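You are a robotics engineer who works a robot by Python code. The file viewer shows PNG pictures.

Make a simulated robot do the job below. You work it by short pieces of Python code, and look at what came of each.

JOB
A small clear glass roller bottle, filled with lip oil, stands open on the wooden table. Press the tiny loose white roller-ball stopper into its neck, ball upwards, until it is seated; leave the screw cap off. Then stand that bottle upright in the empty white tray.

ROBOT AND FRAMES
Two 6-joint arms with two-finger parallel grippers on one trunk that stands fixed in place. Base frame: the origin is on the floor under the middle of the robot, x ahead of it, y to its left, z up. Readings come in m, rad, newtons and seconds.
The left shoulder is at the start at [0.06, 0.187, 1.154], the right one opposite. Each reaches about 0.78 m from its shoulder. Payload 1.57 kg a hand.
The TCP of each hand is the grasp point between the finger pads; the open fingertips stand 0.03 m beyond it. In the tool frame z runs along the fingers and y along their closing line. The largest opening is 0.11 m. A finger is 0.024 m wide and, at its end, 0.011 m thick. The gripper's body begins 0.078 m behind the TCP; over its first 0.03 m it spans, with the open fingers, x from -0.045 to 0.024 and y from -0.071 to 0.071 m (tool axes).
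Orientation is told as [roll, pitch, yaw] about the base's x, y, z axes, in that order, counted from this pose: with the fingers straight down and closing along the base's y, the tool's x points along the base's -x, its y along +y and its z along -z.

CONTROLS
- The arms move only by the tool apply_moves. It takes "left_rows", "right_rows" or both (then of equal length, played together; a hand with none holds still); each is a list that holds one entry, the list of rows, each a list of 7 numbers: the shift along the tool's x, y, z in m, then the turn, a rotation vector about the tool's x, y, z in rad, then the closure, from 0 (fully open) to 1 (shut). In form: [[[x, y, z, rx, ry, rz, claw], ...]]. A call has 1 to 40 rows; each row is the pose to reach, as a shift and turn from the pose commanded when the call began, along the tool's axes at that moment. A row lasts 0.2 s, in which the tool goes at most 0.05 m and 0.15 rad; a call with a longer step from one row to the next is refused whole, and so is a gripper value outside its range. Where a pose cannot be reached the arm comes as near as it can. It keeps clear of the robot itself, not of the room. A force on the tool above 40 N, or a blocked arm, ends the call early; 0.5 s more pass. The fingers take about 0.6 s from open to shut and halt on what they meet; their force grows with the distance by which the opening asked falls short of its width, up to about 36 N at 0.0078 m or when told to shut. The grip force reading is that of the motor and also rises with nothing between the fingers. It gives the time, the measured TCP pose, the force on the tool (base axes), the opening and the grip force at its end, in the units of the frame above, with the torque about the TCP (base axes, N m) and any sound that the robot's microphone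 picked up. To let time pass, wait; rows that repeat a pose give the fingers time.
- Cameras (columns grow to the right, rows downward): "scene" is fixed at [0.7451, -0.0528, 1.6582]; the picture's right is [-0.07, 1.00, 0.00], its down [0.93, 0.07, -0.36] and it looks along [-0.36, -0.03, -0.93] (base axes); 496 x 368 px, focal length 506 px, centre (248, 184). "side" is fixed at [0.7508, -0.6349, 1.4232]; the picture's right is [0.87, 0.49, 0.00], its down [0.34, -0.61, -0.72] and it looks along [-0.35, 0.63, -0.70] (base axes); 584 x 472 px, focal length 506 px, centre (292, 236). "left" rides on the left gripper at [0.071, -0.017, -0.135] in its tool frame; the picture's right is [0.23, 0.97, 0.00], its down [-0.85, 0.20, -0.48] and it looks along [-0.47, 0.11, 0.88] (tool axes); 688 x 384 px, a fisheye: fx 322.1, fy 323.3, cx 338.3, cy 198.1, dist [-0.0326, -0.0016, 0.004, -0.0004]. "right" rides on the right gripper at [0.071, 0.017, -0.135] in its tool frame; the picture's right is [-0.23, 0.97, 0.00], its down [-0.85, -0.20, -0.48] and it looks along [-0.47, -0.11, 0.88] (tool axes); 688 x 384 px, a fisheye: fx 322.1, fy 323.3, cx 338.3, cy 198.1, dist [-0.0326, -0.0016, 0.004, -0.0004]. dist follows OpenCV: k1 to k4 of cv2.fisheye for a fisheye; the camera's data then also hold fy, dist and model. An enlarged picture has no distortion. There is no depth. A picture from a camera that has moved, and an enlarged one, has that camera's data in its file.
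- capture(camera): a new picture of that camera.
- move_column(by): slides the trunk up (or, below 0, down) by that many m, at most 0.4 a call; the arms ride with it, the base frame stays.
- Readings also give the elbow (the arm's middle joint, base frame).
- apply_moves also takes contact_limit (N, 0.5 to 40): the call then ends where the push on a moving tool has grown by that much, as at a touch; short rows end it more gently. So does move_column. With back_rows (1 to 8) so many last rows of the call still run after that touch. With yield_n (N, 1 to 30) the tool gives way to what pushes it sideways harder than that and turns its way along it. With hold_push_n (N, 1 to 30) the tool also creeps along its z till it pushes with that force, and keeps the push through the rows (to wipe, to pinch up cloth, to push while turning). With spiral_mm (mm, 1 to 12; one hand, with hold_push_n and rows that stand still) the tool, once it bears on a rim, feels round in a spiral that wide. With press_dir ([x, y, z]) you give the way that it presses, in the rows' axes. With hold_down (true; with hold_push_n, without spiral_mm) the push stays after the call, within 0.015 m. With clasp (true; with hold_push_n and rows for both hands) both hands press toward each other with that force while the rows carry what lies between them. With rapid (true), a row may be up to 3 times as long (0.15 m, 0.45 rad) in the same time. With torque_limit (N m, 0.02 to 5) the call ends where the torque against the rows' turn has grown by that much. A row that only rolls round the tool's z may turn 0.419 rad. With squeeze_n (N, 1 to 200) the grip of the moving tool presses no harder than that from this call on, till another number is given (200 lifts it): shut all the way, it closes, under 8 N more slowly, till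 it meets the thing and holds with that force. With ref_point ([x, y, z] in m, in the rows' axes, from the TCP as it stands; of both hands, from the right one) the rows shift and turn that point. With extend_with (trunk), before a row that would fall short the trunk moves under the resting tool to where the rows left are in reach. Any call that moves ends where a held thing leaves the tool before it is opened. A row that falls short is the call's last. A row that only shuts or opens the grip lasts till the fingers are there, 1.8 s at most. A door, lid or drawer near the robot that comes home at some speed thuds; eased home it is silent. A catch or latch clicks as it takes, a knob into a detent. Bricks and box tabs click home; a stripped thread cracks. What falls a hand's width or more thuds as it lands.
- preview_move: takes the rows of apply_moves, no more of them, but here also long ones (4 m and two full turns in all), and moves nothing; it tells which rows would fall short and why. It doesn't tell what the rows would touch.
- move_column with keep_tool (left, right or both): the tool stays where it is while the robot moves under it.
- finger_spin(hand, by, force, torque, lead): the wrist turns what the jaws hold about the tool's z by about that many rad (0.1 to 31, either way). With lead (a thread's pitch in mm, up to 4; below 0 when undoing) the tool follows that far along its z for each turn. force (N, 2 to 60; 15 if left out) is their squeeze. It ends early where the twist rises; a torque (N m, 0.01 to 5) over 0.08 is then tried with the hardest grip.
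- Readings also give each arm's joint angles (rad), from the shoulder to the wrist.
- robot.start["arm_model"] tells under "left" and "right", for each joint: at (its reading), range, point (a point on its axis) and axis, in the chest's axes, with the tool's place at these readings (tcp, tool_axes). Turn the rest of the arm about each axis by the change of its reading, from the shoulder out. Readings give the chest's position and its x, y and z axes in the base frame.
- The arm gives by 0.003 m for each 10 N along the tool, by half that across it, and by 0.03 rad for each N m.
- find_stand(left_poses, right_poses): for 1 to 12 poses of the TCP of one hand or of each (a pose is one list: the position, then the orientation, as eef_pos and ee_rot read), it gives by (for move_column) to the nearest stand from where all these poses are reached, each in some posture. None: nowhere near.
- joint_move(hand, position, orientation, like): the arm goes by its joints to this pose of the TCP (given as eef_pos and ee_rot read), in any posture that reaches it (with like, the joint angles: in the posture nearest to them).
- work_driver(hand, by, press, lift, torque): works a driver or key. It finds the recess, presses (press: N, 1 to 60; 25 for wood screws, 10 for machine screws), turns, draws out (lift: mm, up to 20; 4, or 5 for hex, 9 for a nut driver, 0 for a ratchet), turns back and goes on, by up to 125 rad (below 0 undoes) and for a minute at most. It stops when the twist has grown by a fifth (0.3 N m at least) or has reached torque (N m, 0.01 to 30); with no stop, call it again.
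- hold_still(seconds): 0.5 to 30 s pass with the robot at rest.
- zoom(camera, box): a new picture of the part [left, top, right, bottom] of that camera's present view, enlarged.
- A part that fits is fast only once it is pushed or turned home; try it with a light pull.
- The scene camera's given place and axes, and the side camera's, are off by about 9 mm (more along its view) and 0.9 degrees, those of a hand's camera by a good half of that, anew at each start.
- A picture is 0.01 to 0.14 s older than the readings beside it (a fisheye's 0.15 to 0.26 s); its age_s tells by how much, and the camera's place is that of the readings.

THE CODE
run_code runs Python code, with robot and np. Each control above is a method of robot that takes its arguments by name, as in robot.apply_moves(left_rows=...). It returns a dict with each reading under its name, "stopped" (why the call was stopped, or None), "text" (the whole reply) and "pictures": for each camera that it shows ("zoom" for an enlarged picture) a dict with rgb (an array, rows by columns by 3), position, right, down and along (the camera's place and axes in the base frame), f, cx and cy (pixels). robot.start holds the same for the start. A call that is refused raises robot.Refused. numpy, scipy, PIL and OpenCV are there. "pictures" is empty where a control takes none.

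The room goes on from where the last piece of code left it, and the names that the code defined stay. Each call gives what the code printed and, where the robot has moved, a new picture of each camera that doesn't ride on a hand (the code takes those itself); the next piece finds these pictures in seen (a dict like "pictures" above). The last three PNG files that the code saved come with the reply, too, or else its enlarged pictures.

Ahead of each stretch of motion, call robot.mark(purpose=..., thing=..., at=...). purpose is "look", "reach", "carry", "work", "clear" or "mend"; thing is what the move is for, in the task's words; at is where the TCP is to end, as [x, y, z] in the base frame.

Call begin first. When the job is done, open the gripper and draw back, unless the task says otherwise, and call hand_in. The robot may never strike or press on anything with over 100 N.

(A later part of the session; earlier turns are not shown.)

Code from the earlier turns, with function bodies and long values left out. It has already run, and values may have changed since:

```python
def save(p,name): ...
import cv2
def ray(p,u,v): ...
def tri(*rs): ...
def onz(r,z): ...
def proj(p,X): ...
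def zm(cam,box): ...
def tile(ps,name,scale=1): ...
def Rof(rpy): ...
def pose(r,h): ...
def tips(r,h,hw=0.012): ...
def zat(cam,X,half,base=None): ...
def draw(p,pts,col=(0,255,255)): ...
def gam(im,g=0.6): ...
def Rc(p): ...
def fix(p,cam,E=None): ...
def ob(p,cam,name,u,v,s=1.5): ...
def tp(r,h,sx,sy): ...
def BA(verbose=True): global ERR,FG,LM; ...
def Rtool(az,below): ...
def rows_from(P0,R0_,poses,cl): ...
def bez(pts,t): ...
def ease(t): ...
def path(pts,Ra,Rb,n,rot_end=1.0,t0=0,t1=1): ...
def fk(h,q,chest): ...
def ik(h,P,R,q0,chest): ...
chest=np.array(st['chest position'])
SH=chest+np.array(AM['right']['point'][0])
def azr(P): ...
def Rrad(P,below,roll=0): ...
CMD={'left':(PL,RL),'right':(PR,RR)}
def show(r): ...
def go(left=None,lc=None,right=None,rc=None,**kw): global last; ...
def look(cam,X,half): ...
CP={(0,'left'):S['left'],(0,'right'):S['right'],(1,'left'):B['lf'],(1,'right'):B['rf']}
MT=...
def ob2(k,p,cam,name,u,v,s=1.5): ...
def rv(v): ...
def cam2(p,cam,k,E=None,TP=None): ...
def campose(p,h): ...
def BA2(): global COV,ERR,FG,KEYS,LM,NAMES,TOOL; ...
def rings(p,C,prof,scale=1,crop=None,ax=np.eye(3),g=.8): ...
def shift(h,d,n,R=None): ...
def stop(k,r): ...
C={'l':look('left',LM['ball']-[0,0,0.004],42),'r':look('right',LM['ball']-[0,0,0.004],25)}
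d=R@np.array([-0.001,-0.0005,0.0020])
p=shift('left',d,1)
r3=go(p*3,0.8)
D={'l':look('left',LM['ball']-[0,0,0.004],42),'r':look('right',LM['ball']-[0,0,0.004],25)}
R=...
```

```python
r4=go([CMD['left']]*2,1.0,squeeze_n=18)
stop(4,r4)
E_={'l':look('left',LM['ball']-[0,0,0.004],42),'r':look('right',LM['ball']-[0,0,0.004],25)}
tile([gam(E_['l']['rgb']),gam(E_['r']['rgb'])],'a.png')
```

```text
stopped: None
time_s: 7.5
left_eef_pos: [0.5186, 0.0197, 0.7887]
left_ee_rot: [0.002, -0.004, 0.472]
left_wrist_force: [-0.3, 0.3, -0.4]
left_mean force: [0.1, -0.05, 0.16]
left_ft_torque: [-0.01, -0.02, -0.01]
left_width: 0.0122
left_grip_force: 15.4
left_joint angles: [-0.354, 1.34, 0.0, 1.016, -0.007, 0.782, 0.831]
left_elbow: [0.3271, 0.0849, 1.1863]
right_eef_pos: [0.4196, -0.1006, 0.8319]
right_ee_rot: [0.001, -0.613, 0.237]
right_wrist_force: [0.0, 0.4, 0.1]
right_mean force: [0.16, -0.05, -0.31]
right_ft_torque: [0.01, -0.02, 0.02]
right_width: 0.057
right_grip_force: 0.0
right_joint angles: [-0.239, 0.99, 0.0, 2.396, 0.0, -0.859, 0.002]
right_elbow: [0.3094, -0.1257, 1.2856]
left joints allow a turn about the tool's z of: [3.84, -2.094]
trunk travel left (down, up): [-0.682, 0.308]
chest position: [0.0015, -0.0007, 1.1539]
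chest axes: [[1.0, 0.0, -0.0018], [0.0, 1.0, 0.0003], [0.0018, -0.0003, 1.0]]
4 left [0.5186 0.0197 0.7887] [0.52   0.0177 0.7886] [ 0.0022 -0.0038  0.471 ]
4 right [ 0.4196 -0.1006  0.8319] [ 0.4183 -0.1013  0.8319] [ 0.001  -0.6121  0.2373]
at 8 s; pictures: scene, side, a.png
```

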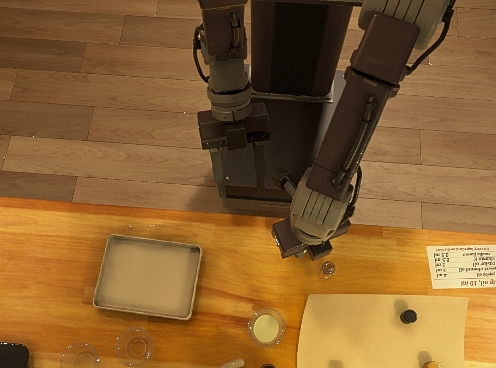

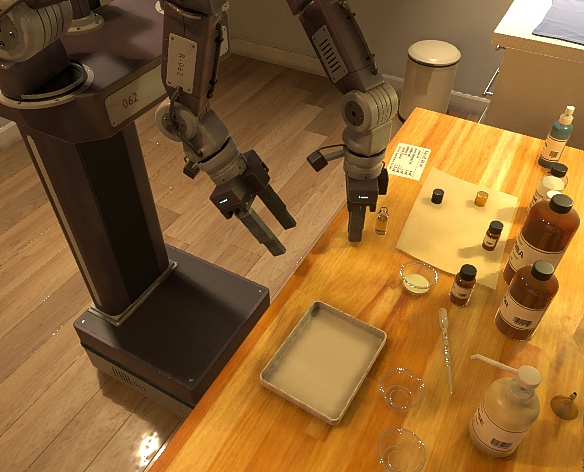

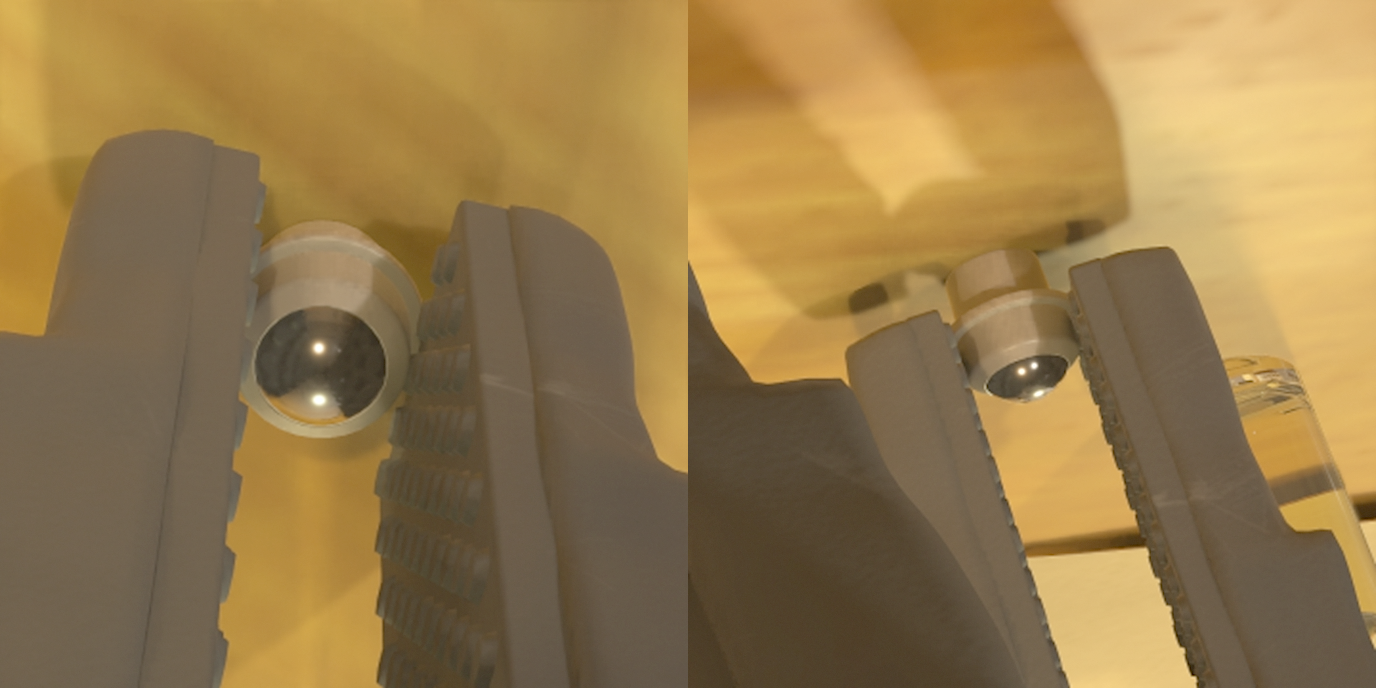

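```python
from scipy.spatial import cKDTree
M=LM['mouth'].copy();G=np.array([M[0],M[1],0.7765])
offR=CMD['right'][0]-TOOL[3,'right'][0];offL=CMD['left'][0]-TOOL[3,'left'][0];print(offR,offL)
RG=Rrad(G,35);PG=G-0.014*RG[:,2];PGc=PG+offR*[1,1,.7]
hd=np.array([RG[0,2],RG[1,2],0]);hd/=np.linalg.norm(hd)
PH=M+[0,0,0.0387+0.009];PHc=PH+offL*[1,1,.5]
n=13
Pl,Rl=CMD['left'];Pr,Rr=CMD['right']
pl=path([Pl,Pl+[0,0,.09],PHc+[0,0,.025],PHc],Rl,Rl,n,t1=10/13)
pr=[]
for i in range(1,n+1):
    e=ease(i/n);P=bez([Pr,PGc-0.085*hd+[0,0,.018],PGc],e)
    rad=lambda X:np.hypot(*(X-SH)[:2])
    f_=(rad(P)-rad(Pr))/(rad(PGc)-rad(Pr))
    pr.append((P,Rrad(P,55-20*f_)))
rc=1-(0.056-0.02*ease((np.arange(1,n+1)-9)/4))/0.11
def box(a,b,s=0.004): return np.stack(np.meshgrid(*[np.linspace(x,y,max(2,int(abs(y-x)/s)+1)) for x,y in zip(a,b)]),-1).reshape(-1,3)
def handpts(h,P,R,w):
    l=[box([-.012,s*w/2,.005],[.012,s*(w/2+.011),.03],.002) for s in(1,-1)]+[box([-.013,s*w/2,-.078],[.013,s*(w/2+.016),.005]) for s in(1,-1)]
    l+=[box([-.045,-.06,-.125],[.026,.06,-.078],.008),box([-.04,-.04,-.27],[.04,.04,-.125],.01),box(MT[h][0]-[.02,.02,.035],MT[h][0]+[.03,.02,.012],.008)]
    return P+np.vstack(l)@R.T
q=r4['right_joint angles']
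for (a,Ra),(b,Rb),c in zip(pl,pr,rc):
    A_=np.vstack([handpts('left',a,Ra,.0122),a+Ra@[0,0,.039]]);B_=handpts('right',b,Rb,(1-c)*.11)
    db=lambda X:np.hypot(np.maximum(np.hypot(*(X-M)[:,:2].T)-.0115,0),np.maximum(X[:,2]-M[2],0)).min()
    q,_=ik('right',b,Rb,q,chest)
    print(a,b,'hh %.3f lb %.3f rb %.3f zmin %.3f q6 %.2f'%(cKDTree(A_).query(B_)[0].min(),db(A_),db(B_),B_[:,2].min(),q[5]))
print(robot.preview_move(left_rows=rows_from(Pl,Rl,pl,1),right_rows=rows_from(Pr,Rr,pr,rc))['text'])
```

```text
[ 0.0012  0.0007 -0.0021] [ 0.0006 -0.0009 -0.0018]
[0.5204 0.0184 0.7942] [ 0.4217 -0.096   0.829 ] hh 0.034 lb 0.026 rb 0.151 zmin 0.798 q6 -0.85
[0.5214 0.0196 0.8121] [ 0.4266 -0.0852  0.8264] hh 0.036 lb 0.025 rb 0.141 zmin 0.795 q6 -0.86
[0.5246 0.0234 0.8334] [ 0.4341 -0.0694  0.8224] hh 0.048 lb 0.022 rb 0.125 zmin 0.791 q6 -0.86
[0.5305 0.0303 0.8517] [ 0.4441 -0.0505  0.8175] hh 0.061 lb 0.020 rb 0.107 zmin 0.787 q6 -0.87
[0.5382 0.0395 0.8632] [ 0.4562 -0.0304  0.8121] hh 0.070 lb 0.024 rb 0.087 zmin 0.782 q6 -0.88
[0.5459 0.0486 0.8672] [ 0.4697 -0.0107  0.8066] hh 0.067 lb 0.022 rb 0.067 zmin 0.777 q6 -0.88
[0.5518 0.0556 0.8652] [0.4843 0.0074 0.8012] hh 0.060 lb 0.020 rb 0.047 zmin 0.772 q6 -0.88
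[0.5551 0.0594 0.8602] [0.4992 0.023  0.7962] hh 0.049 lb 0.015 rb 0.030 zmin 0.767 q6 -0.88
[0.5561 0.0605 0.8553] [0.5135 0.0356 0.7918] hh 0.037 lb 0.010 rb 0.018 zmin 0.763 q6 -0.88
[0.5561 0.0606 0.8533] [0.5264 0.0452 0.7882] hh 0.029 lb 0.008 rb 0.013 zmin 0.760 q6 -0.87
[0.5561 0.0606 0.8533] [0.5369 0.0518 0.7854] hh 0.024 lb 0.008 rb 0.011 zmin 0.758 q6 -0.86
[0.5561 0.0606 0.8533] [0.5439 0.0557 0.7837] hh 0.020 lb 0.008 rb 0.008 zmin 0.757 q6 -0.86
[0.5561 0.0606 0.8533] [0.5465 0.057  0.7831] hh 0.019 lb 0.008 rb 0.006 zmin 0.756 q6 -0.86
every row is in reach
at 8 s; pictures: scene, side
```

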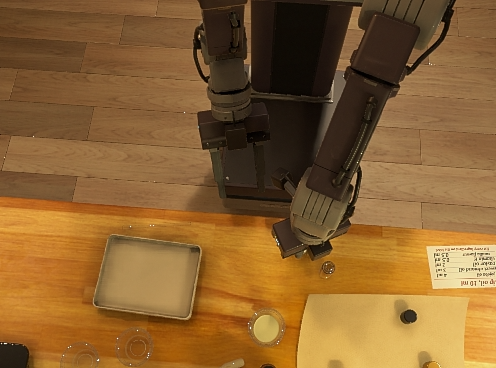

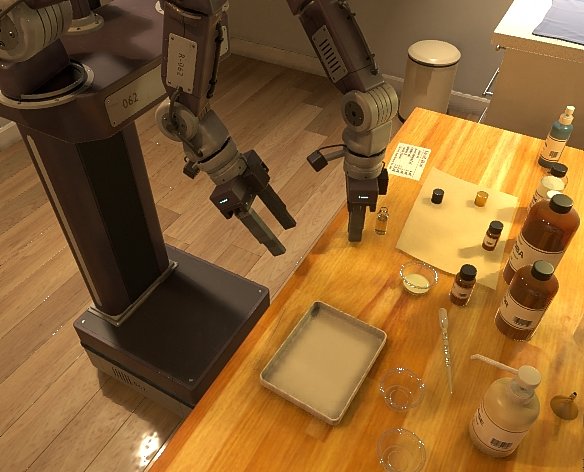

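```python
robot.mark(purpose='carry',thing='roller-ball stopper',at=list(map(float,PH)))
r5=go(pl+[pl[-1]],1.0,pr+[pr[-1]],np.r_[rc,rc[-1]])
stop(5,r5)
tile([CP[5,'left'],CP[5,'right']],'a.png')
F={'l':look('left',M+[0,0,0.008],42),'r':look('right',M+[0,0,0.006],42),'r2':look('right',G-[0,0,.005],60)}
tile([gam(F['l']['rgb']),gam(F['r']['rgb'])],'b.png')
P,R=TOOL[5,'right']
tile([gam(draw(cam2(F['r2'],'right',5),list(tips(r5,'right').values())+[P+R@[0,0,.014]+[0,0,z] for z in(-.025,-.01,0,.01)]))],'c.png')
```

```text
stopped: None
time_s: 10.6
left_eef_pos: [0.5564, 0.063, 0.8542]
left_ee_rot: [0.002, -0.004, 0.472]
left_wrist_force: [-0.3, 0.3, 0.6]
left_ft_torque: [-0.01, -0.02, 0.0]
left_width: 0.0122
left_grip_force: 15.1
left_joint angles: [-0.25, 1.253, 0.0, 0.908, -0.005, 0.976, 0.724]
left_elbow: [0.3327, 0.1168, 1.2113]
right_eef_pos: [0.547, 0.0555, 0.7836]
right_ee_rot: [0.0, -0.962, 0.464]
right_wrist_force: [0.0, -0.7, -0.4]
right_ft_torque: [0.0, 0.01, -0.01]
right_width: 0.0359
right_grip_force: 0.0
right_joint angles: [-0.468, 1.395, 0.0, 1.655, 0.003, -0.873, -0.002]
right_elbow: [0.3176, -0.0589, 1.1719]
left joints allow a turn about the tool's z of: [3.665, -2.269]
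right joints allow a turn about the tool's z of: [2.967, -2.967]
trunk travel left (down, up): [-0.682, 0.308]
chest position: [0.0018, 0.0008, 1.1543]
chest axes: [[1.0, 0.0, -0.0021], [0.0, 1.0, -0.0002], [0.0021, 0.0002, 1.0]]
5 left [0.5564 0.063  0.8542] [0.5586 0.0619 0.855 ] [ 0.0018 -0.0045  0.4719]
5 right [0.547  0.0555 0.7836] [0.5462 0.0558 0.7831] [-0.002  -0.9618  0.4651]
at 11 s; pictures: scene, side, a.png, b.png, c.png
```

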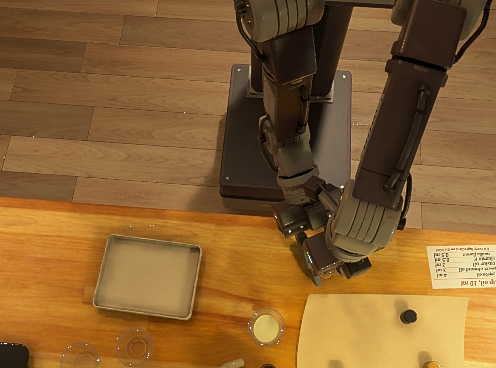

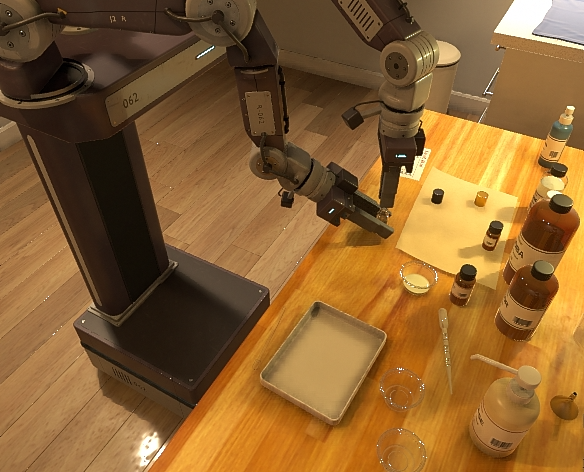

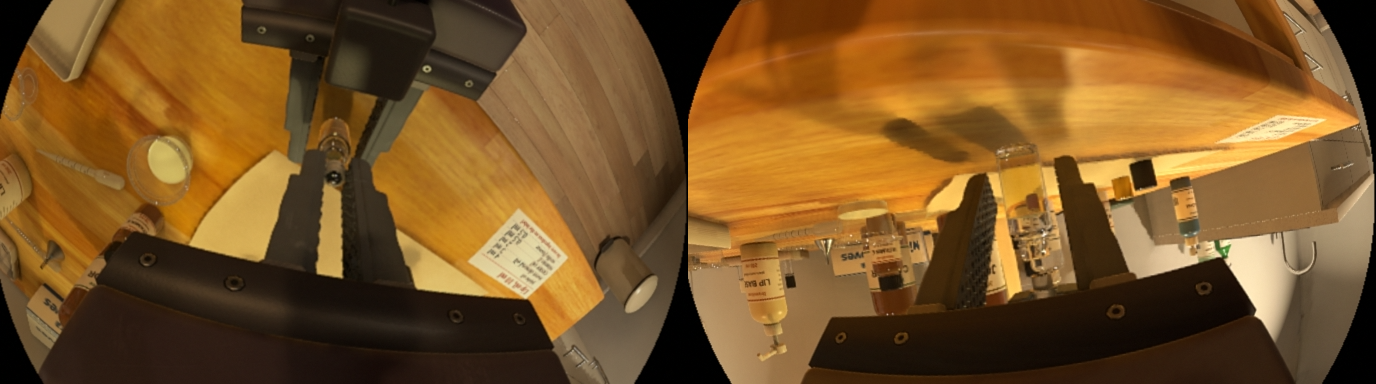

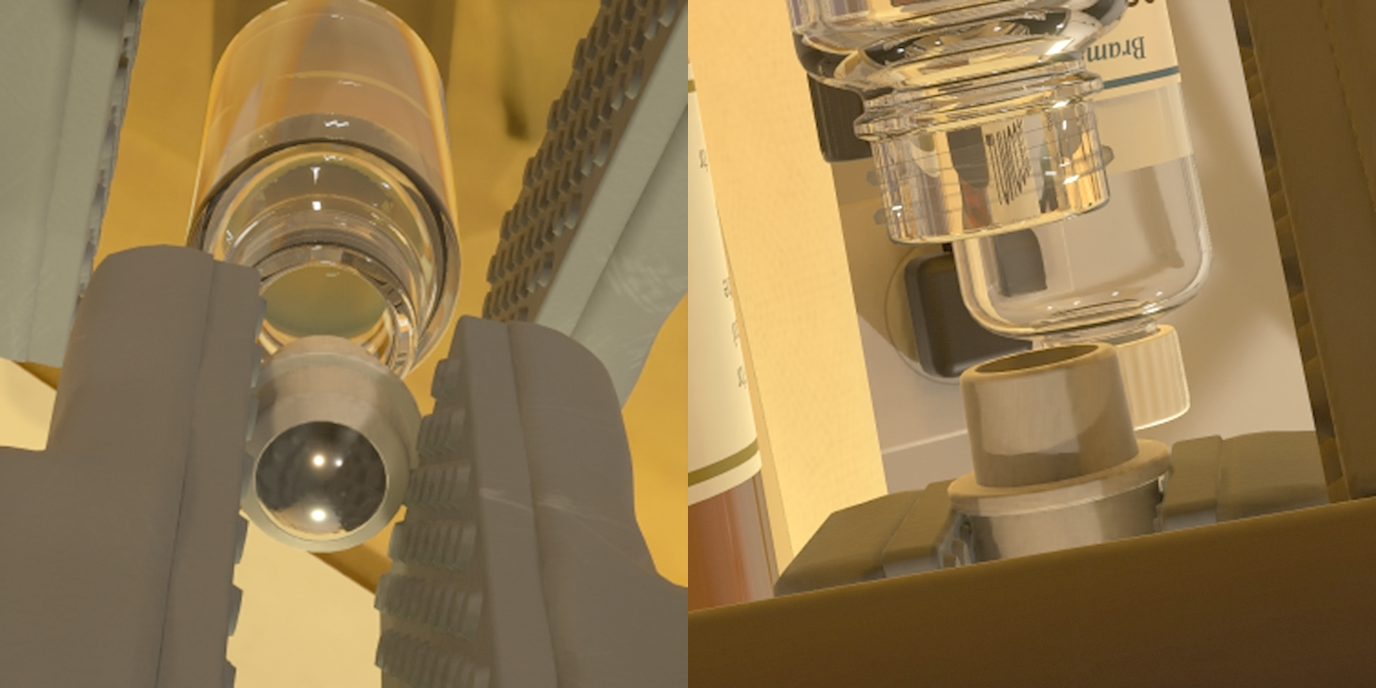

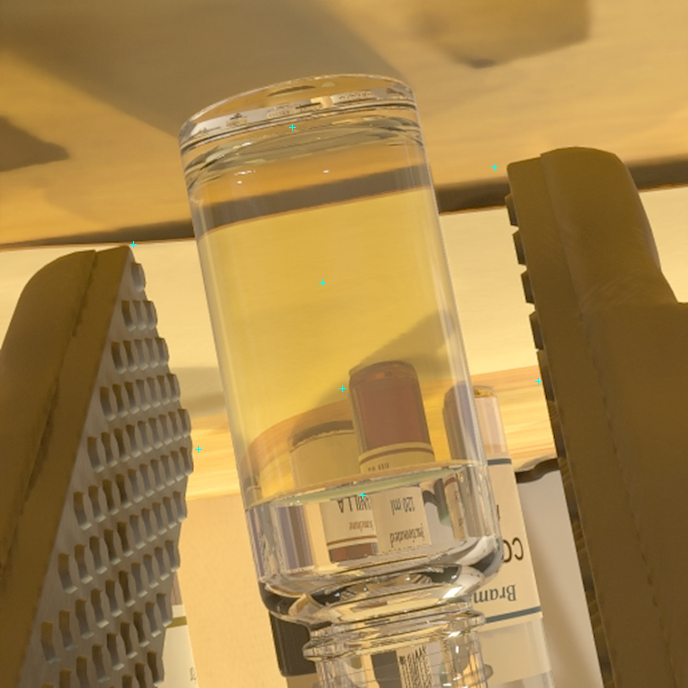

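```python
robot.mark(purpose='reach',thing='roller bottle',at=list(map(float,PG)))
r6=go(right=[CMD['right']]*2,rc=1.0,squeeze_n=15)
stop(6,r6)
H={'l':look('left',M+[0,0,0.008],30),'r':look('right',M+[0,0,0.006],30),'s':look('side',M,20)}
tile([gam(H['l']['rgb']),gam(H['r']['rgb'])],'b.png');tile([gam(H['s']['rgb'])],'c.png')
```

```text
stopped: None
time_s: 12.0
left_eef_pos: [0.5564, 0.063, 0.8541]
left_ee_rot: [0.002, -0.004, 0.472]
left_wrist_force: [0.0, 0.3, 0.4]
left_mean force: [-0.03, -0.12, -0.15]
left_ft_torque: [0.0, 0.0, 0.02]
left_width: 0.0122
left_grip_force: 15.7
left_joint angles: [-0.25, 1.255, 0.0, 0.908, -0.005, 0.976, 0.724]
left_elbow: [0.3327, 0.1168, 1.2113]
right_eef_pos: [0.5461, 0.0568, 0.7836]
right_ee_rot: [-0.001, -0.959, 0.465]
right_wrist_force: [-0.3, 0.0, 0.8]
right_mean force: [0.12, -0.21, -0.02]
right_ft_torque: [-0.01, -0.02, -0.02]
right_width: 0.0218
right_grip_force: 12.5
right_joint angles: [-0.469, 1.393, 0.0, 1.656, 0.005, -0.866, -0.002]
right_elbow: [0.3146, -0.0583, 1.1723]
right joints allow a turn about the tool's z of: [2.967, -2.967]
trunk travel left (down, up): [-0.682, 0.308]
chest position: [0.0018, 0.0008, 1.1543]
chest axes: [[1.0, 0.0, -0.0022], [0.0, 1.0, -0.0002], [0.0022, 0.0002, 1.0]]
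6 left [0.5564 0.063  0.8541] [0.5586 0.0619 0.8549] [ 0.0018 -0.0045  0.472 ]
6 right [0.5461 0.0568 0.7836] [0.5465 0.0561 0.783 ] [ 0.0003 -0.9582  0.4644]
at 12 s; pictures: scene, side, b.png, c.png
```

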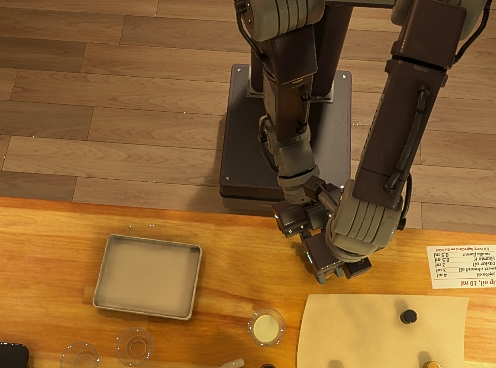

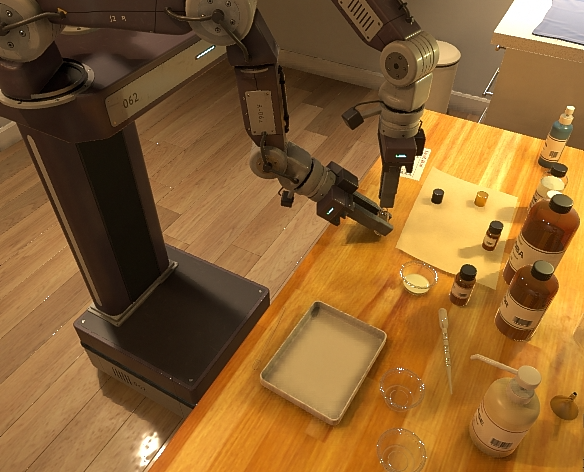

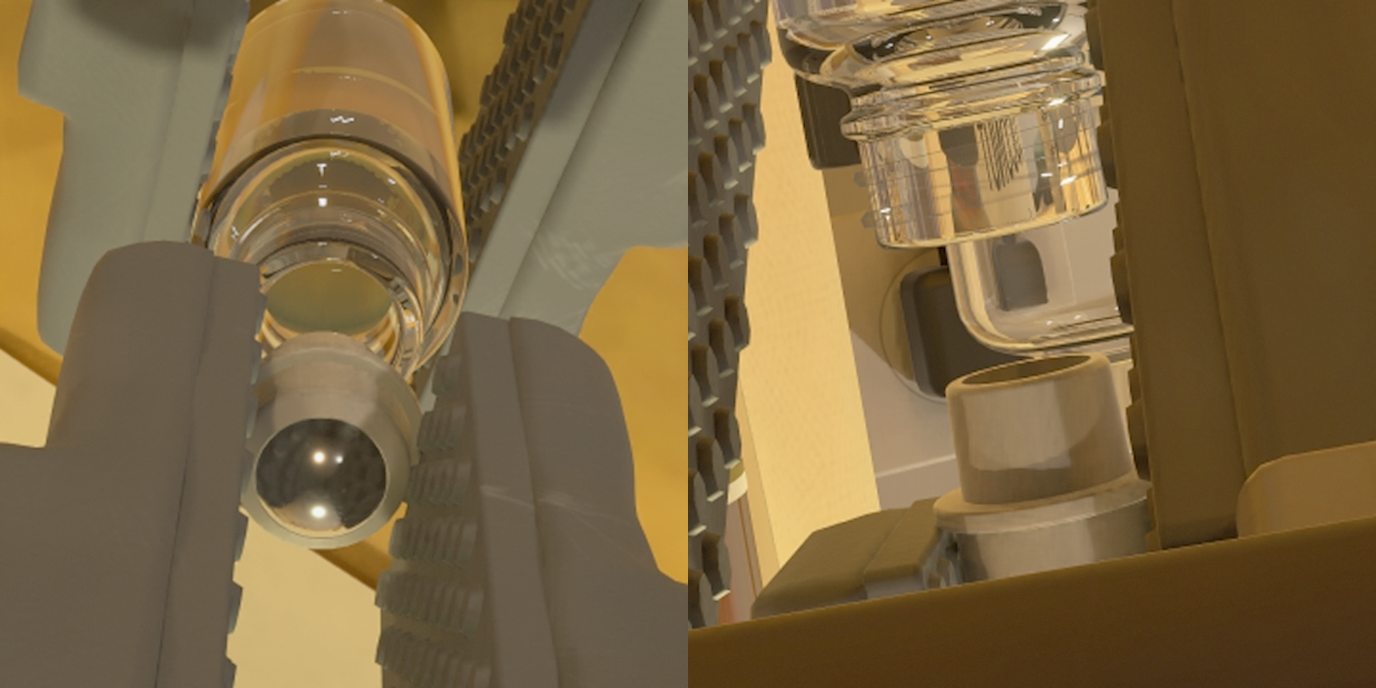

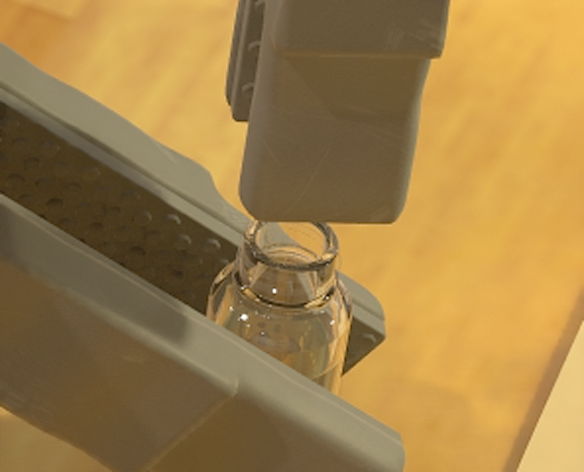

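```python
cl,cr,cs=cam2(H['l'],'left',6),cam2(H['r'],'right',6),cam2(H['s'],'side',6)
M6,e=tri(ray(cl,331,323),ray(cr,306,229));print(M6,e,tri(ray(cl,331,323),ray(cr,306,229),ray(cs,291,239)))
o,d=ray(cr,340,371)
S6,e=tri(ray(cl,321,477),(o+[0,0,.0135],d));print(S6,e,S6-[0,0,.0135]-M6)
P,R=TOOL[6,'left'];print('in tool',R.T@(S6-P),'offset in tool',R.T@(S6-[0,0,.0135]-M6))
PROF=[(.0044,0),(.0063,-.0012),(.0073,-.0055),(.0073,-.0066),(.0052,-.0135)]
BP=[(.0076,-.0003),(.0056,0),(.0112,-.016),(.0112,-.055)]
def both(c,Sx,Mx,scale,crop):
    p=dict(c);im=rings(c,Sx,PROF,scale,crop,g=.6);x0,y0=crop[:2]
    for r,z in BP:
        for a in np.linspace(0,2*np.pi,48,endpoint=False):
            u,v=(proj(c,Mx+np.array([r*np.cos(a),r*np.sin(a),z]))-[x0,y0])*scale
            cv2.circle(im,(int(round(u)),int(round(v))),1,(255,0,255),-1)
    return im
tile([both(cl,S6,M6,2,(150,100,500,580)),both(cr,S6,M6,2,(140,100,490,580))],'a.png')
tile([both(cs,S6,M6,3,(190,130,400,340))],'b.png')
```

```text
[0.5563 0.0617 0.8061] [0.00018121923359324508, 0.00018121923359321892] (array([0.5558, 0.0616, 0.8065]), [0.00033612042478923723, 0.00048559214263234113, 0.0005076636609949788])
[0.5582 0.0627 0.8288] [6.800259993973838e-05, 6.800259993977592e-05] [0.0019 0.001  0.0092]
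in tool [-0.0006 -0.0001  0.0257] offset in tool [-0.0022  0.0001 -0.0092]
at 12 s; pictures: a.png, b.png
```

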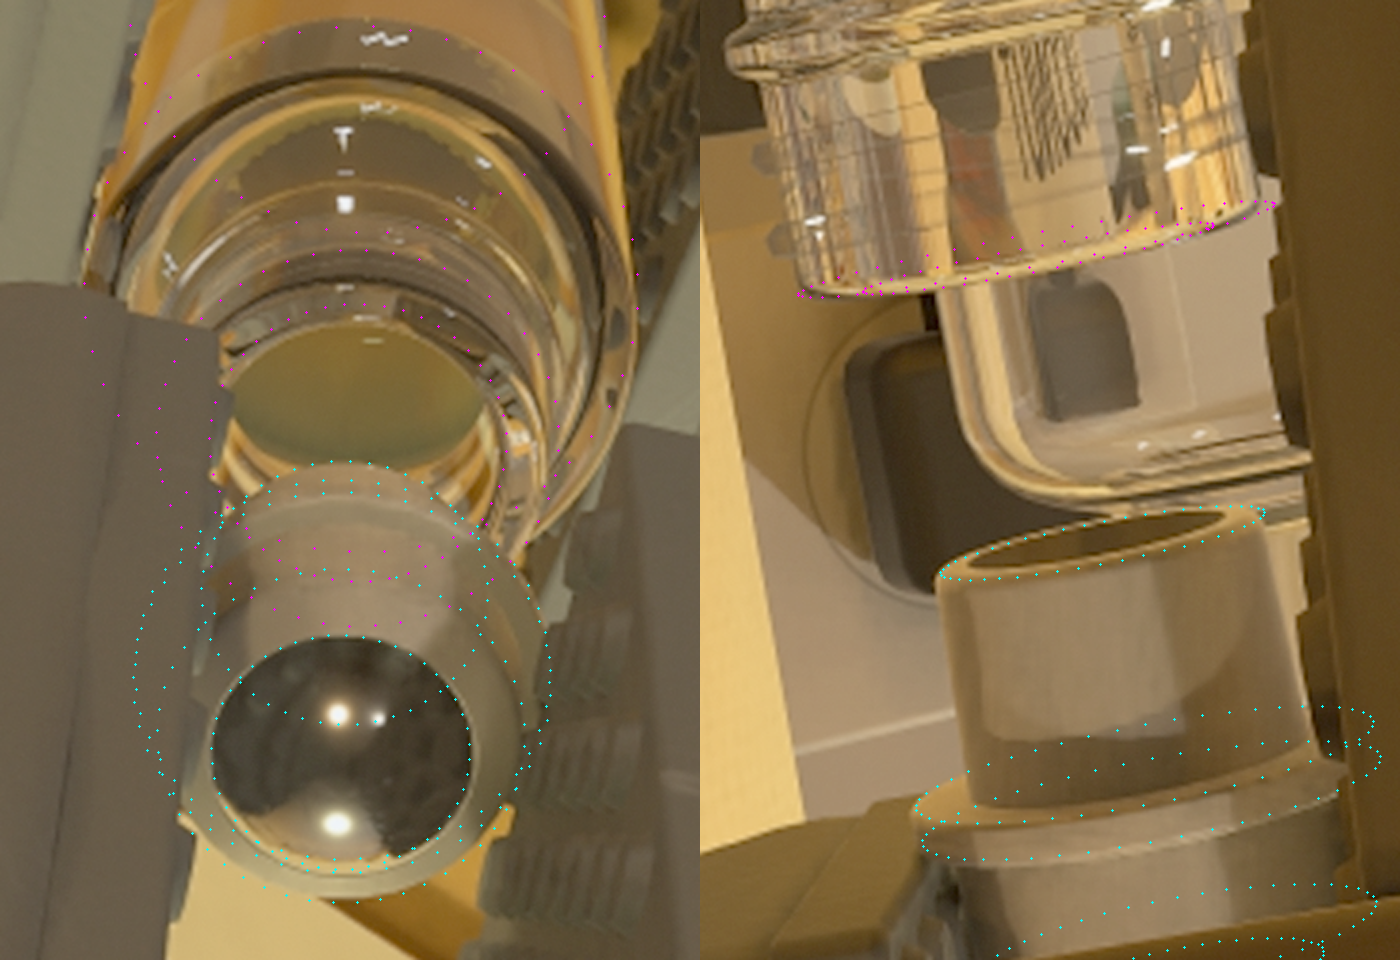

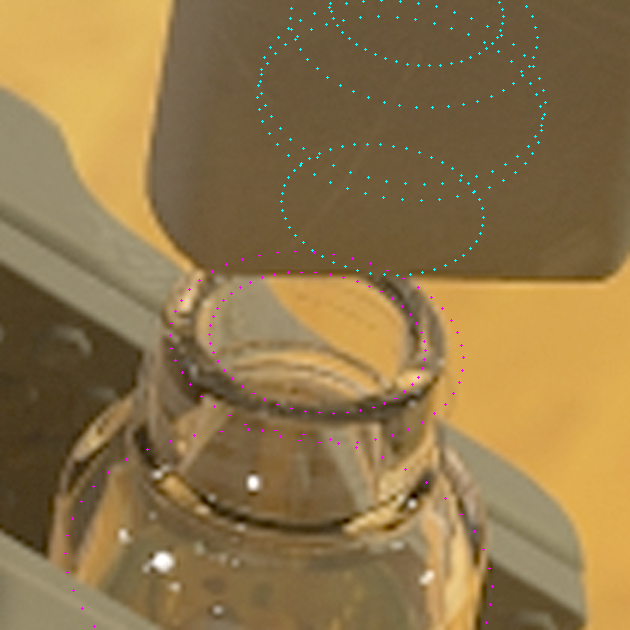

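```python
P,R=TOOL[6,'left'];d=np.array([-0.0018,-0.001,-0.0077])
robot.mark(purpose='carry',thing='roller-ball stopper',at=list(map(float,P+d)))
p=shift('left',d,3)
r7=go(p+[p[-1]],1.0)
stop(7,r7)
I={'l':look('left',M+[0,0,0.004],30),'r':look('right',M+[0,0,0.006],30),'s':look('side',M,20)}
S7=S6+d
cl,cr=cam2(I['l'],'left',7),cam2(I['r'],'right',7)
tile([gam(I['l']['rgb']),gam(I['r']['rgb'])],'b.png')
```

```text
stopped: None
time_s: 13.1
left_eef_pos: [0.5534, 0.0602, 0.8479]
left_ee_rot: [0.002, -0.002, 0.472]
left_wrist_force: [0.9, -1.2, -0.2]
left_ft_torque: [-0.02, 0.01, 0.02]
left_width: 0.0122
left_grip_force: 15.9
left_joint angles: [-0.253, 1.262, 0.0, 0.925, -0.005, 0.951, 0.728]
left_elbow: [0.3357, 0.1166, 1.2104]
right_eef_pos: [0.5461, 0.0568, 0.7836]
right_ee_rot: [0.001, -0.959, 0.465]
right_wrist_force: [-0.2, 0.5, -0.3]
right_ft_torque: [-0.04, -0.01, -0.01]
right_width: 0.0218
right_grip_force: 12.0
right_joint angles: [-0.469, 1.393, 0.0, 1.656, 0.005, -0.866, -0.002]
right_elbow: [0.3149, -0.0572, 1.1711]
left joints allow a turn about the tool's z of: [3.665, -2.269]
trunk travel left (down, up): [-0.682, 0.308]
chest position: [0.0018, 0.0008, 1.1543]
chest axes: [[1.0, 0.0, -0.0022], [0.0, 1.0, -0.0002], [0.0022, 0.0002, 1.0]]
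7 left [0.5534 0.0602 0.8479] [0.5543 0.0605 0.847 ] [ 0.0016 -0.0039  0.4708]
7 right [0.5461 0.0568 0.7836] [0.5466 0.0561 0.783 ] [ 0.0013 -0.9582  0.4643]
at 13 s; pictures: scene, side, b.png
```

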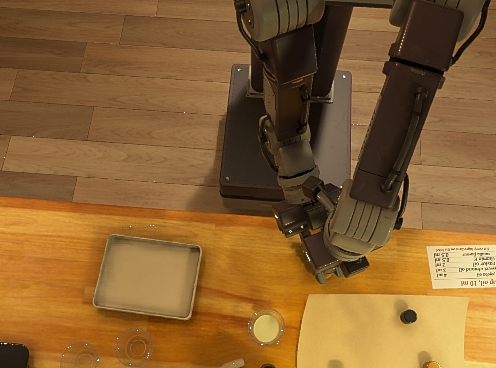

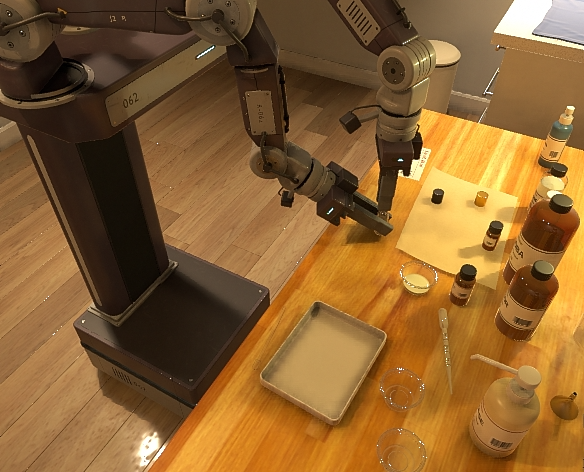

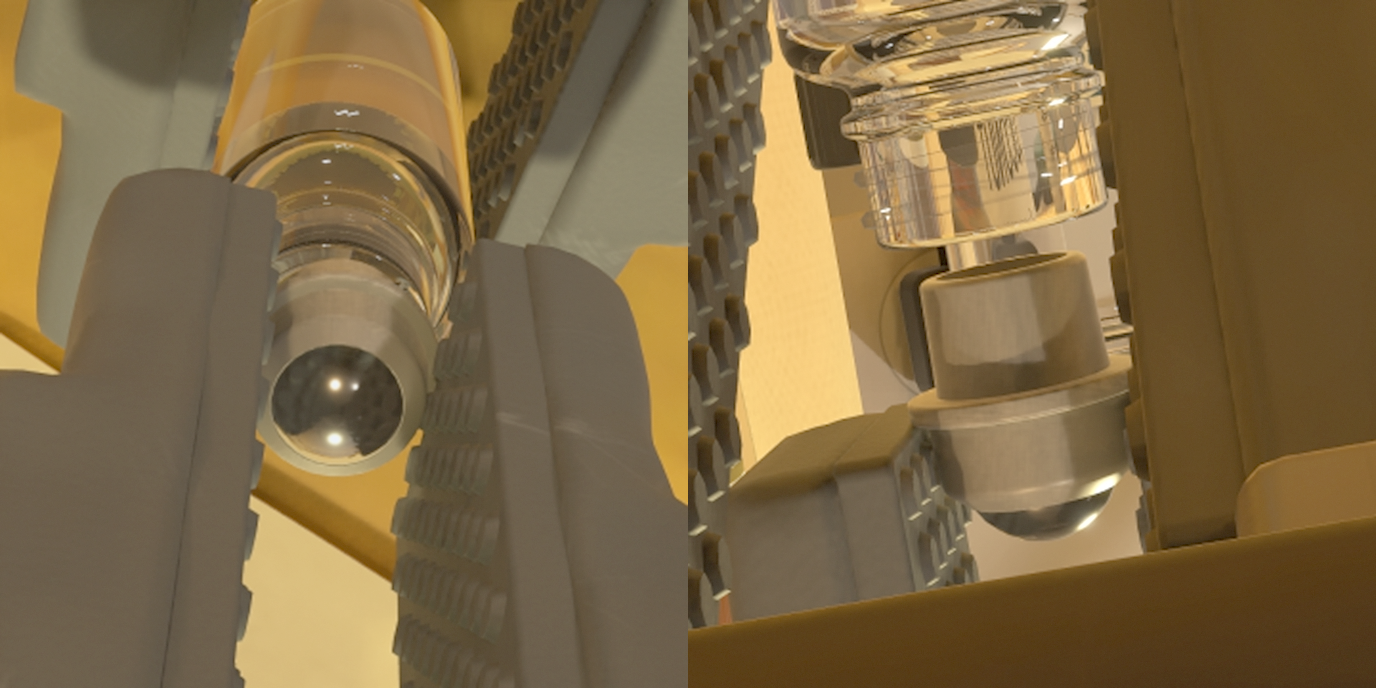

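```python
def gray(p): return cv2.cvtColor(gam(p['rgb']),cv2.COLOR_RGB2GRAY).astype(np.float32)
def match(pa,pb,rect,pt,scales=np.arange(0.98,1.1,0.005)):
    x0,y0,x1,y1=rect;a=gray(pa);b=cv2.resize(gray(pb),None,fx=2,fy=2);best=None
    for s in scales:
        t=cv2.resize(a[y0:y1,x0:x1],None,fx=2*s,fy=2*s);m=cv2.matchTemplate(b,t,cv2.TM_CCOEFF_NORMED);_,v,_,l=cv2.minMaxLoc(m)
        if best is None or v>best[0]: best=(v,s,np.array(l)/2+s*(np.array(pt)-[x0,y0]))
    return best
m=match(H['l'],I['l'],(280,130,410,262),(331,323));print(m)
print(match(H['l'],I['l'],(280,130,410,262),(331,323),[1.03]))
M7,e=tri(ray(cl,*m[2]),ray(cr,306,229));print(M7,e)
o,d=ray(cr,315,267)
S7,e=tri(ray(cl,337.5,403),(o+[0,0,.0135],d));print(S7,e,S7-[0,0,.0135]-M7)
P,R=TOOL[7,'left'];print('in tool',R.T@(S7-P),'offset in tool',R.T@(S7-[0,0,.0135]-M7))
BP=[(.0073,-.0003),(.0055,0)]
tile([both(cl,S7,M7,3,(230,180,460,480)),both(cr,S7,M7,3,(180,180,450,480))],'a.png')
tile([gam(H['s']['rgb']),gam(I['s']['rgb'])],'b.png')
print(match(H['s'],I['s'],(225,20,450,150),(0,0),[1.0]),H['s']['f'],H['s']['cx'],I['s']['cx'])
cs=cam2(I['s'],'side',7);print(proj(cs,S7-M7+M6)-proj(cs,S6))
```

```text
(0.8151447772979736, np.float64(1.07), array([334.07, 329.51]))
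(0.7362239360809326, 1.03, array([335.03, 322.29]))
[0.5558 0.0613 0.8061] [1.975309312457036e-05, 1.975309312463363e-05]
[0.5544 0.0608 0.8218] [0.00012403413080546954, 0.00012403413080542752] [-0.0014 -0.0005  0.0023]
in tool [-0.0005  0.0001  0.0256] offset in tool [ 0.0015  0.0002 -0.0023]
(0.9803429841995239, 1.0, array([-27. ,  35.5])) 5964.8 -793.6 -793.6
[-29.7793  33.2198]
at 13 s; pictures: a.png, b.png
```

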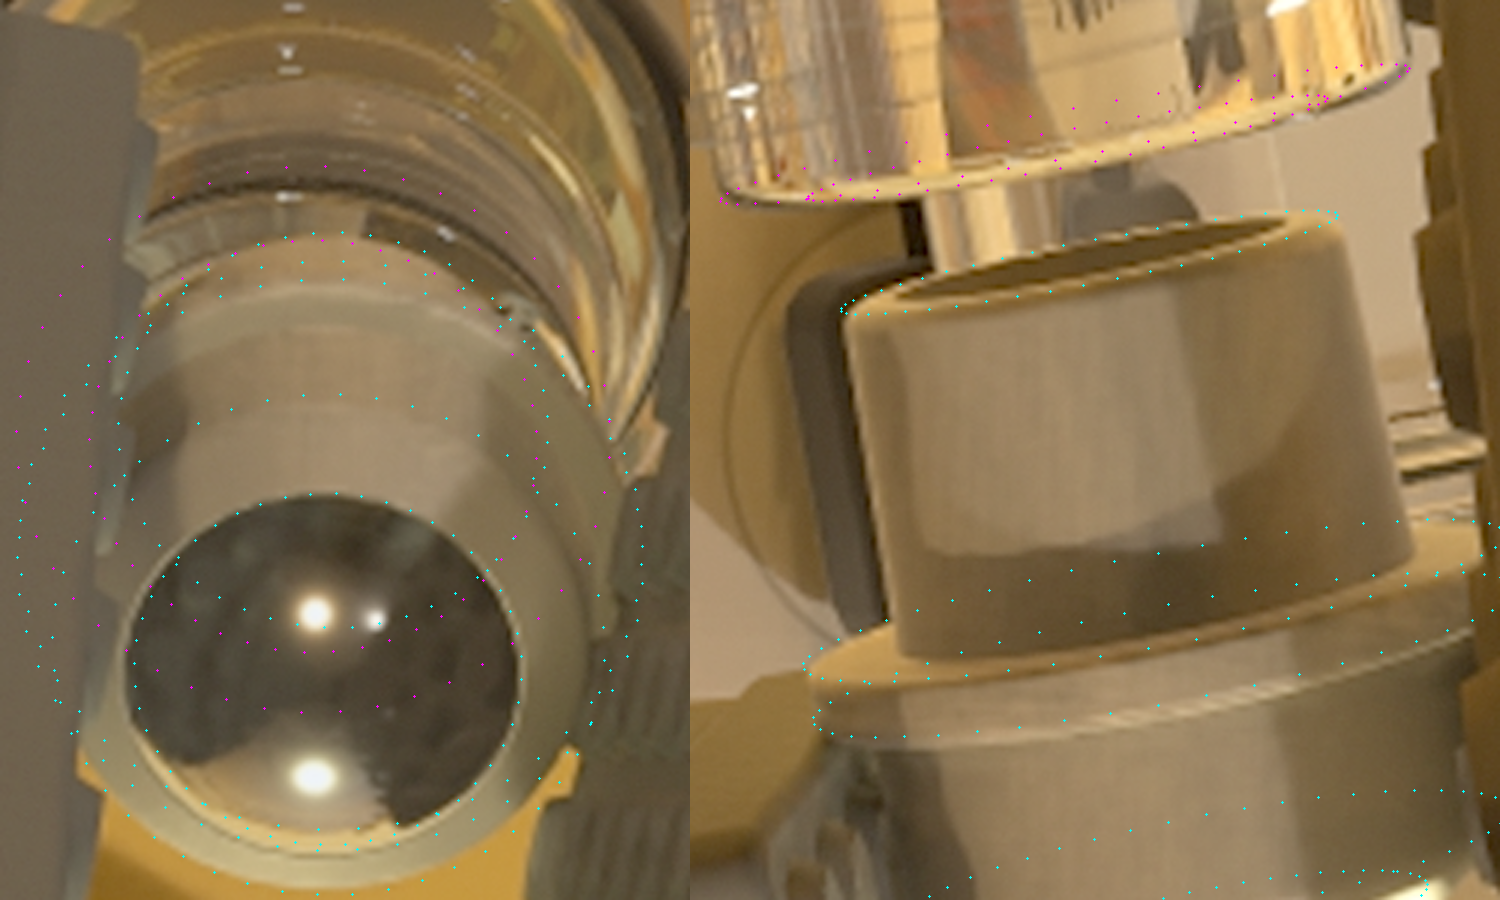

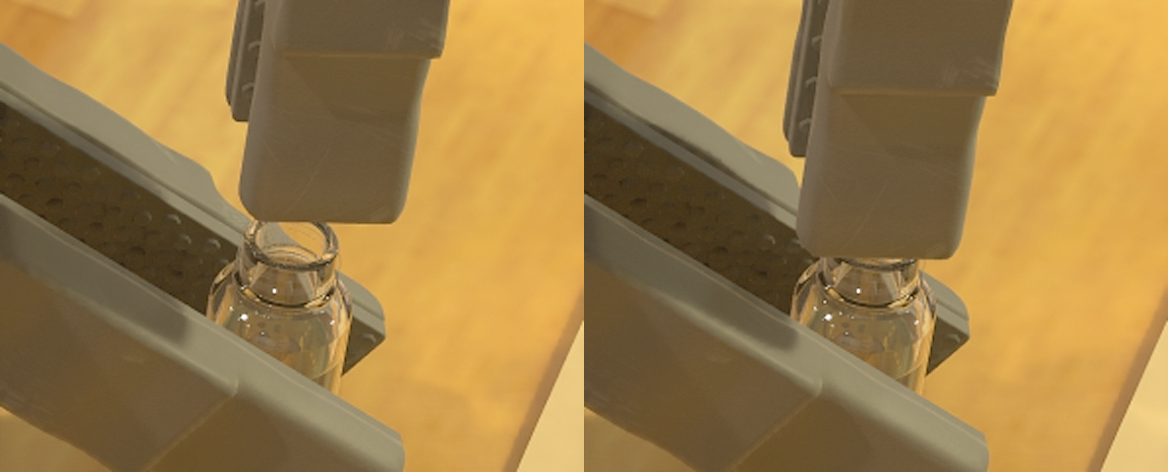

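```python
cs6=cam2(H['s'],'side',6)
tipw=onz(ray(cs6,232-27,121+35.5),0.8175);mw=onz(ray(cs6,291,239),0.8061)
print('side-camera offset in tool',R.T@(tipw-mw)-[0.0116+0.0005,0.0068,0])
d=R@np.array([-0.0014,-0.0002,0.0012]);print(d)
p=shift('left',d,1)
r8=go(p*3,1.0)
stop(8,r8)
J={'l':look('left',M+[0,0,0.004],30),'r':look('right',M+[0,0,0.006],30),'s':look('side',M,20)}
tile([gam(J['l']['rgb']),gam(J['r']['rgb'])],'b.png')
ms=match(I['s'],J['s'],(200,40,420,190),(0,0),[1.0]);mr=match(I['r'],J['r'],(250,280,410,420),(315,267),[0.99,1.0]);print(ms,mr)
print(match(I['r'],J['r'],(190,100,400,220),(306,229),[1.0]))
tipw=onz(ray(cs6,232-27+ms[2][0],121+35.5+ms[2][1]),0.8163)
print('side-camera offset in tool',R.T@(tipw-mw)-[0.0116+0.0005,0.0068,0])
```

```text
side-camera offset in tool [ 0.0022 -0.0008 -0.0114]
[ 0.0013  0.0005 -0.0012]
stopped: None
time_s: 13.8
left_eef_pos: [0.5547, 0.0608, 0.8454]
left_ee_rot: [0.002, -0.002, 0.472]
left_wrist_force: [0.7, -0.2, 0.0]
left_mean force: [0.23, 0.07, -0.45]
left_ft_torque: [0.01, 0.02, -0.03]
left_width: 0.0122
left_grip_force: 15.6
left_joint angles: [-0.253, 1.269, 0.0, 0.911, -0.005, 0.956, 0.726]
left_elbow: [0.3334, 0.1185, 1.2052]
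right_eef_pos: [0.5461, 0.0568, 0.7836]
right_ee_rot: [0.001, -0.959, 0.465]
right_wrist_force: [0.1, -0.4, -0.2]
right_mean force: [-0.18, 0.4, -0.37]
right_ft_torque: [-0.02, -0.01, 0.01]
right_width: 0.0218
right_grip_force: 12.4
right_joint angles: [-0.469, 1.393, 0.0, 1.656, 0.005, -0.866, -0.002]
right_elbow: [0.3149, -0.0572, 1.1711]
left joints allow a turn about the tool's z of: [3.665, -2.269]
trunk travel left (down, up): [-0.682, 0.308]
chest position: [0.0018, 0.0008, 1.1543]
chest axes: [[1.0, 0.0, -0.0022], [0.0, 1.0, -0.0003], [0.0022, 0.0003, 1.0]]
8 left [0.5547 0.0608 0.8454] [0.5548 0.0603 0.8461] [ 0.002  -0.0039  0.4708]
8 right [0.5461 0.0568 0.7836] [0.5466 0.0561 0.783 ] [ 0.0013 -0.9582  0.4643]
(0.9948557019233704, 1.0, array([7. , 7.5])) (0.9921125769615173, 0.99, array([304.85, 241.63]))
(0.9895794987678528, 1.0, array([306., 229.]))
side-camera offset in tool [ 0.001  -0.0011 -0.0102]
at 14 s; pictures: scene, side, b.png
```

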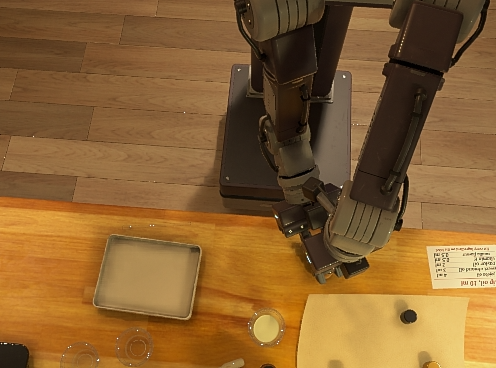

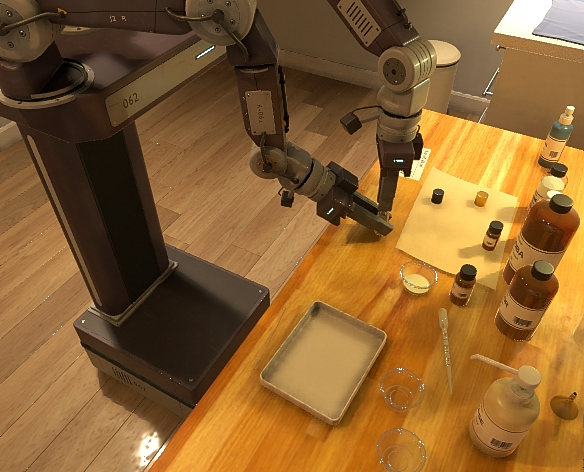

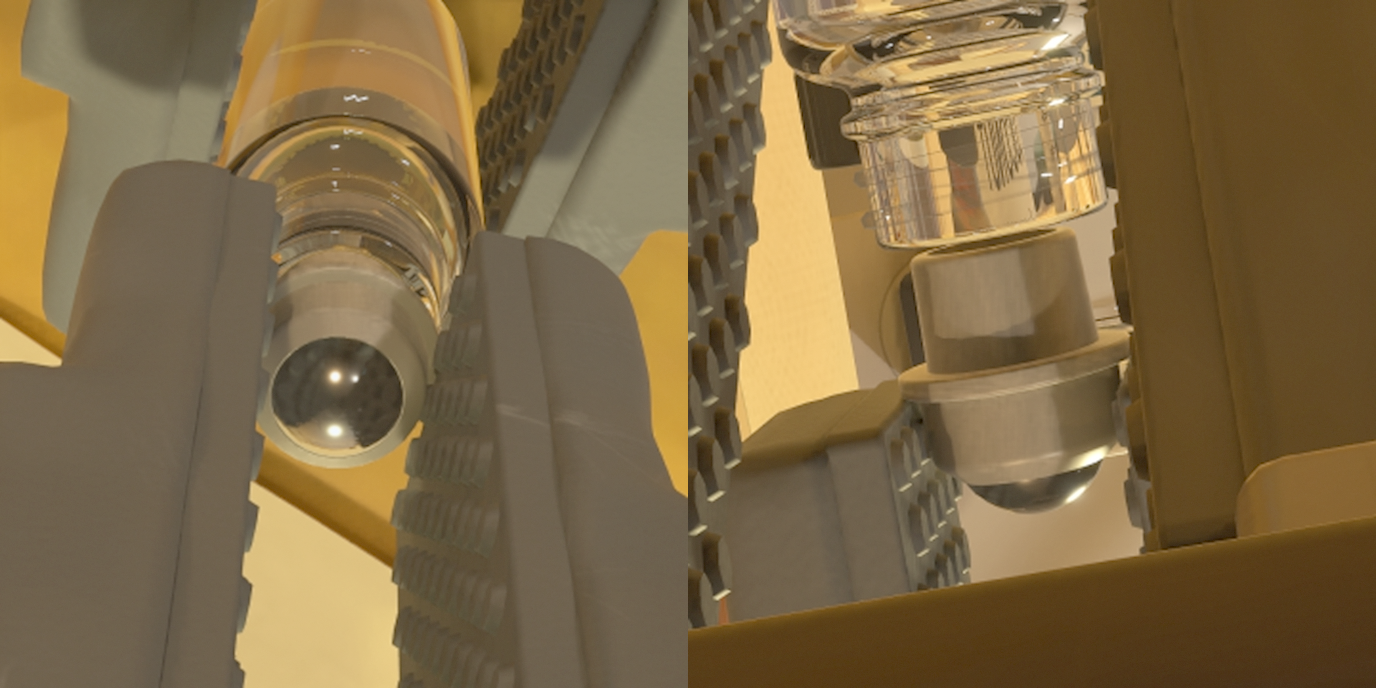

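```python
P,R=TOOL[8,'left'];Pc,Rc_=CMD['left']
robot.mark(purpose='work',thing='roller-ball stopper',at=list(map(float,P+[0.0005,0.0004,-0.0077])))
lat=R@np.array([-0.0006,0.0002,0])
p=[(Pc+lat-[0,0,z],Rc_) for z in(0.0004,0.0012,0.0022,0.0032,0.0042,0.0052)]
r9=go(p,1.0,contact_limit=6)
stop(9,r9)
K={'l':look('left',M+[0,0,0.004],30),'r':look('right',M+[0,0,0.006],30),'s':look('side',M,20)}
tile([gam(K['l']['rgb']),gam(K['r']['rgb'])],'b.png')
```

```text
stopped: None
time_s: 15.3
left_eef_pos: [0.5543, 0.0616, 0.8397]
left_ee_rot: [0.002, -0.002, 0.472]
left_wrist_force: [0.2, -0.1, 0.4]
left_ft_torque: [0.02, -0.04, -0.01]
left_width: 0.0122
left_grip_force: 15.7
left_joint angles: [-0.251, 1.286, 0.0, 0.899, -0.005, 0.953, 0.724]
left_elbow: [0.3329, 0.1171, 1.2033]
right_eef_pos: [0.5461, 0.0568, 0.7836]
right_ee_rot: [-0.001, -0.959, 0.465]
right_wrist_force: [-0.1, 0.1, 0.7]
right_ft_torque: [-0.01, 0.01, -0.01]
right_width: 0.0218
right_grip_force: 12.8
right_joint angles: [-0.469, 1.393, 0.0, 1.656, 0.005, -0.866, -0.002]
right_elbow: [0.3173, -0.0582, 1.1744]
left joints allow a turn about the tool's z of: [3.665, -2.269]
trunk travel left (down, up): [-0.682, 0.308]
chest position: [0.0018, 0.0008, 1.1543]
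chest axes: [[1.0, 0.0, -0.0022], [0.0, 1.0, -0.0002], [0.0022, 0.0002, 1.0]]
9 left [0.5543 0.0616 0.8397] [0.5554 0.0616 0.84  ] [ 0.002  -0.0029  0.4716]
9 right [0.5461 0.0568 0.7836] [0.5465 0.0561 0.783 ] [ 0.0002 -0.9582  0.4645]
at 15 s; pictures: scene, side, b.png
```

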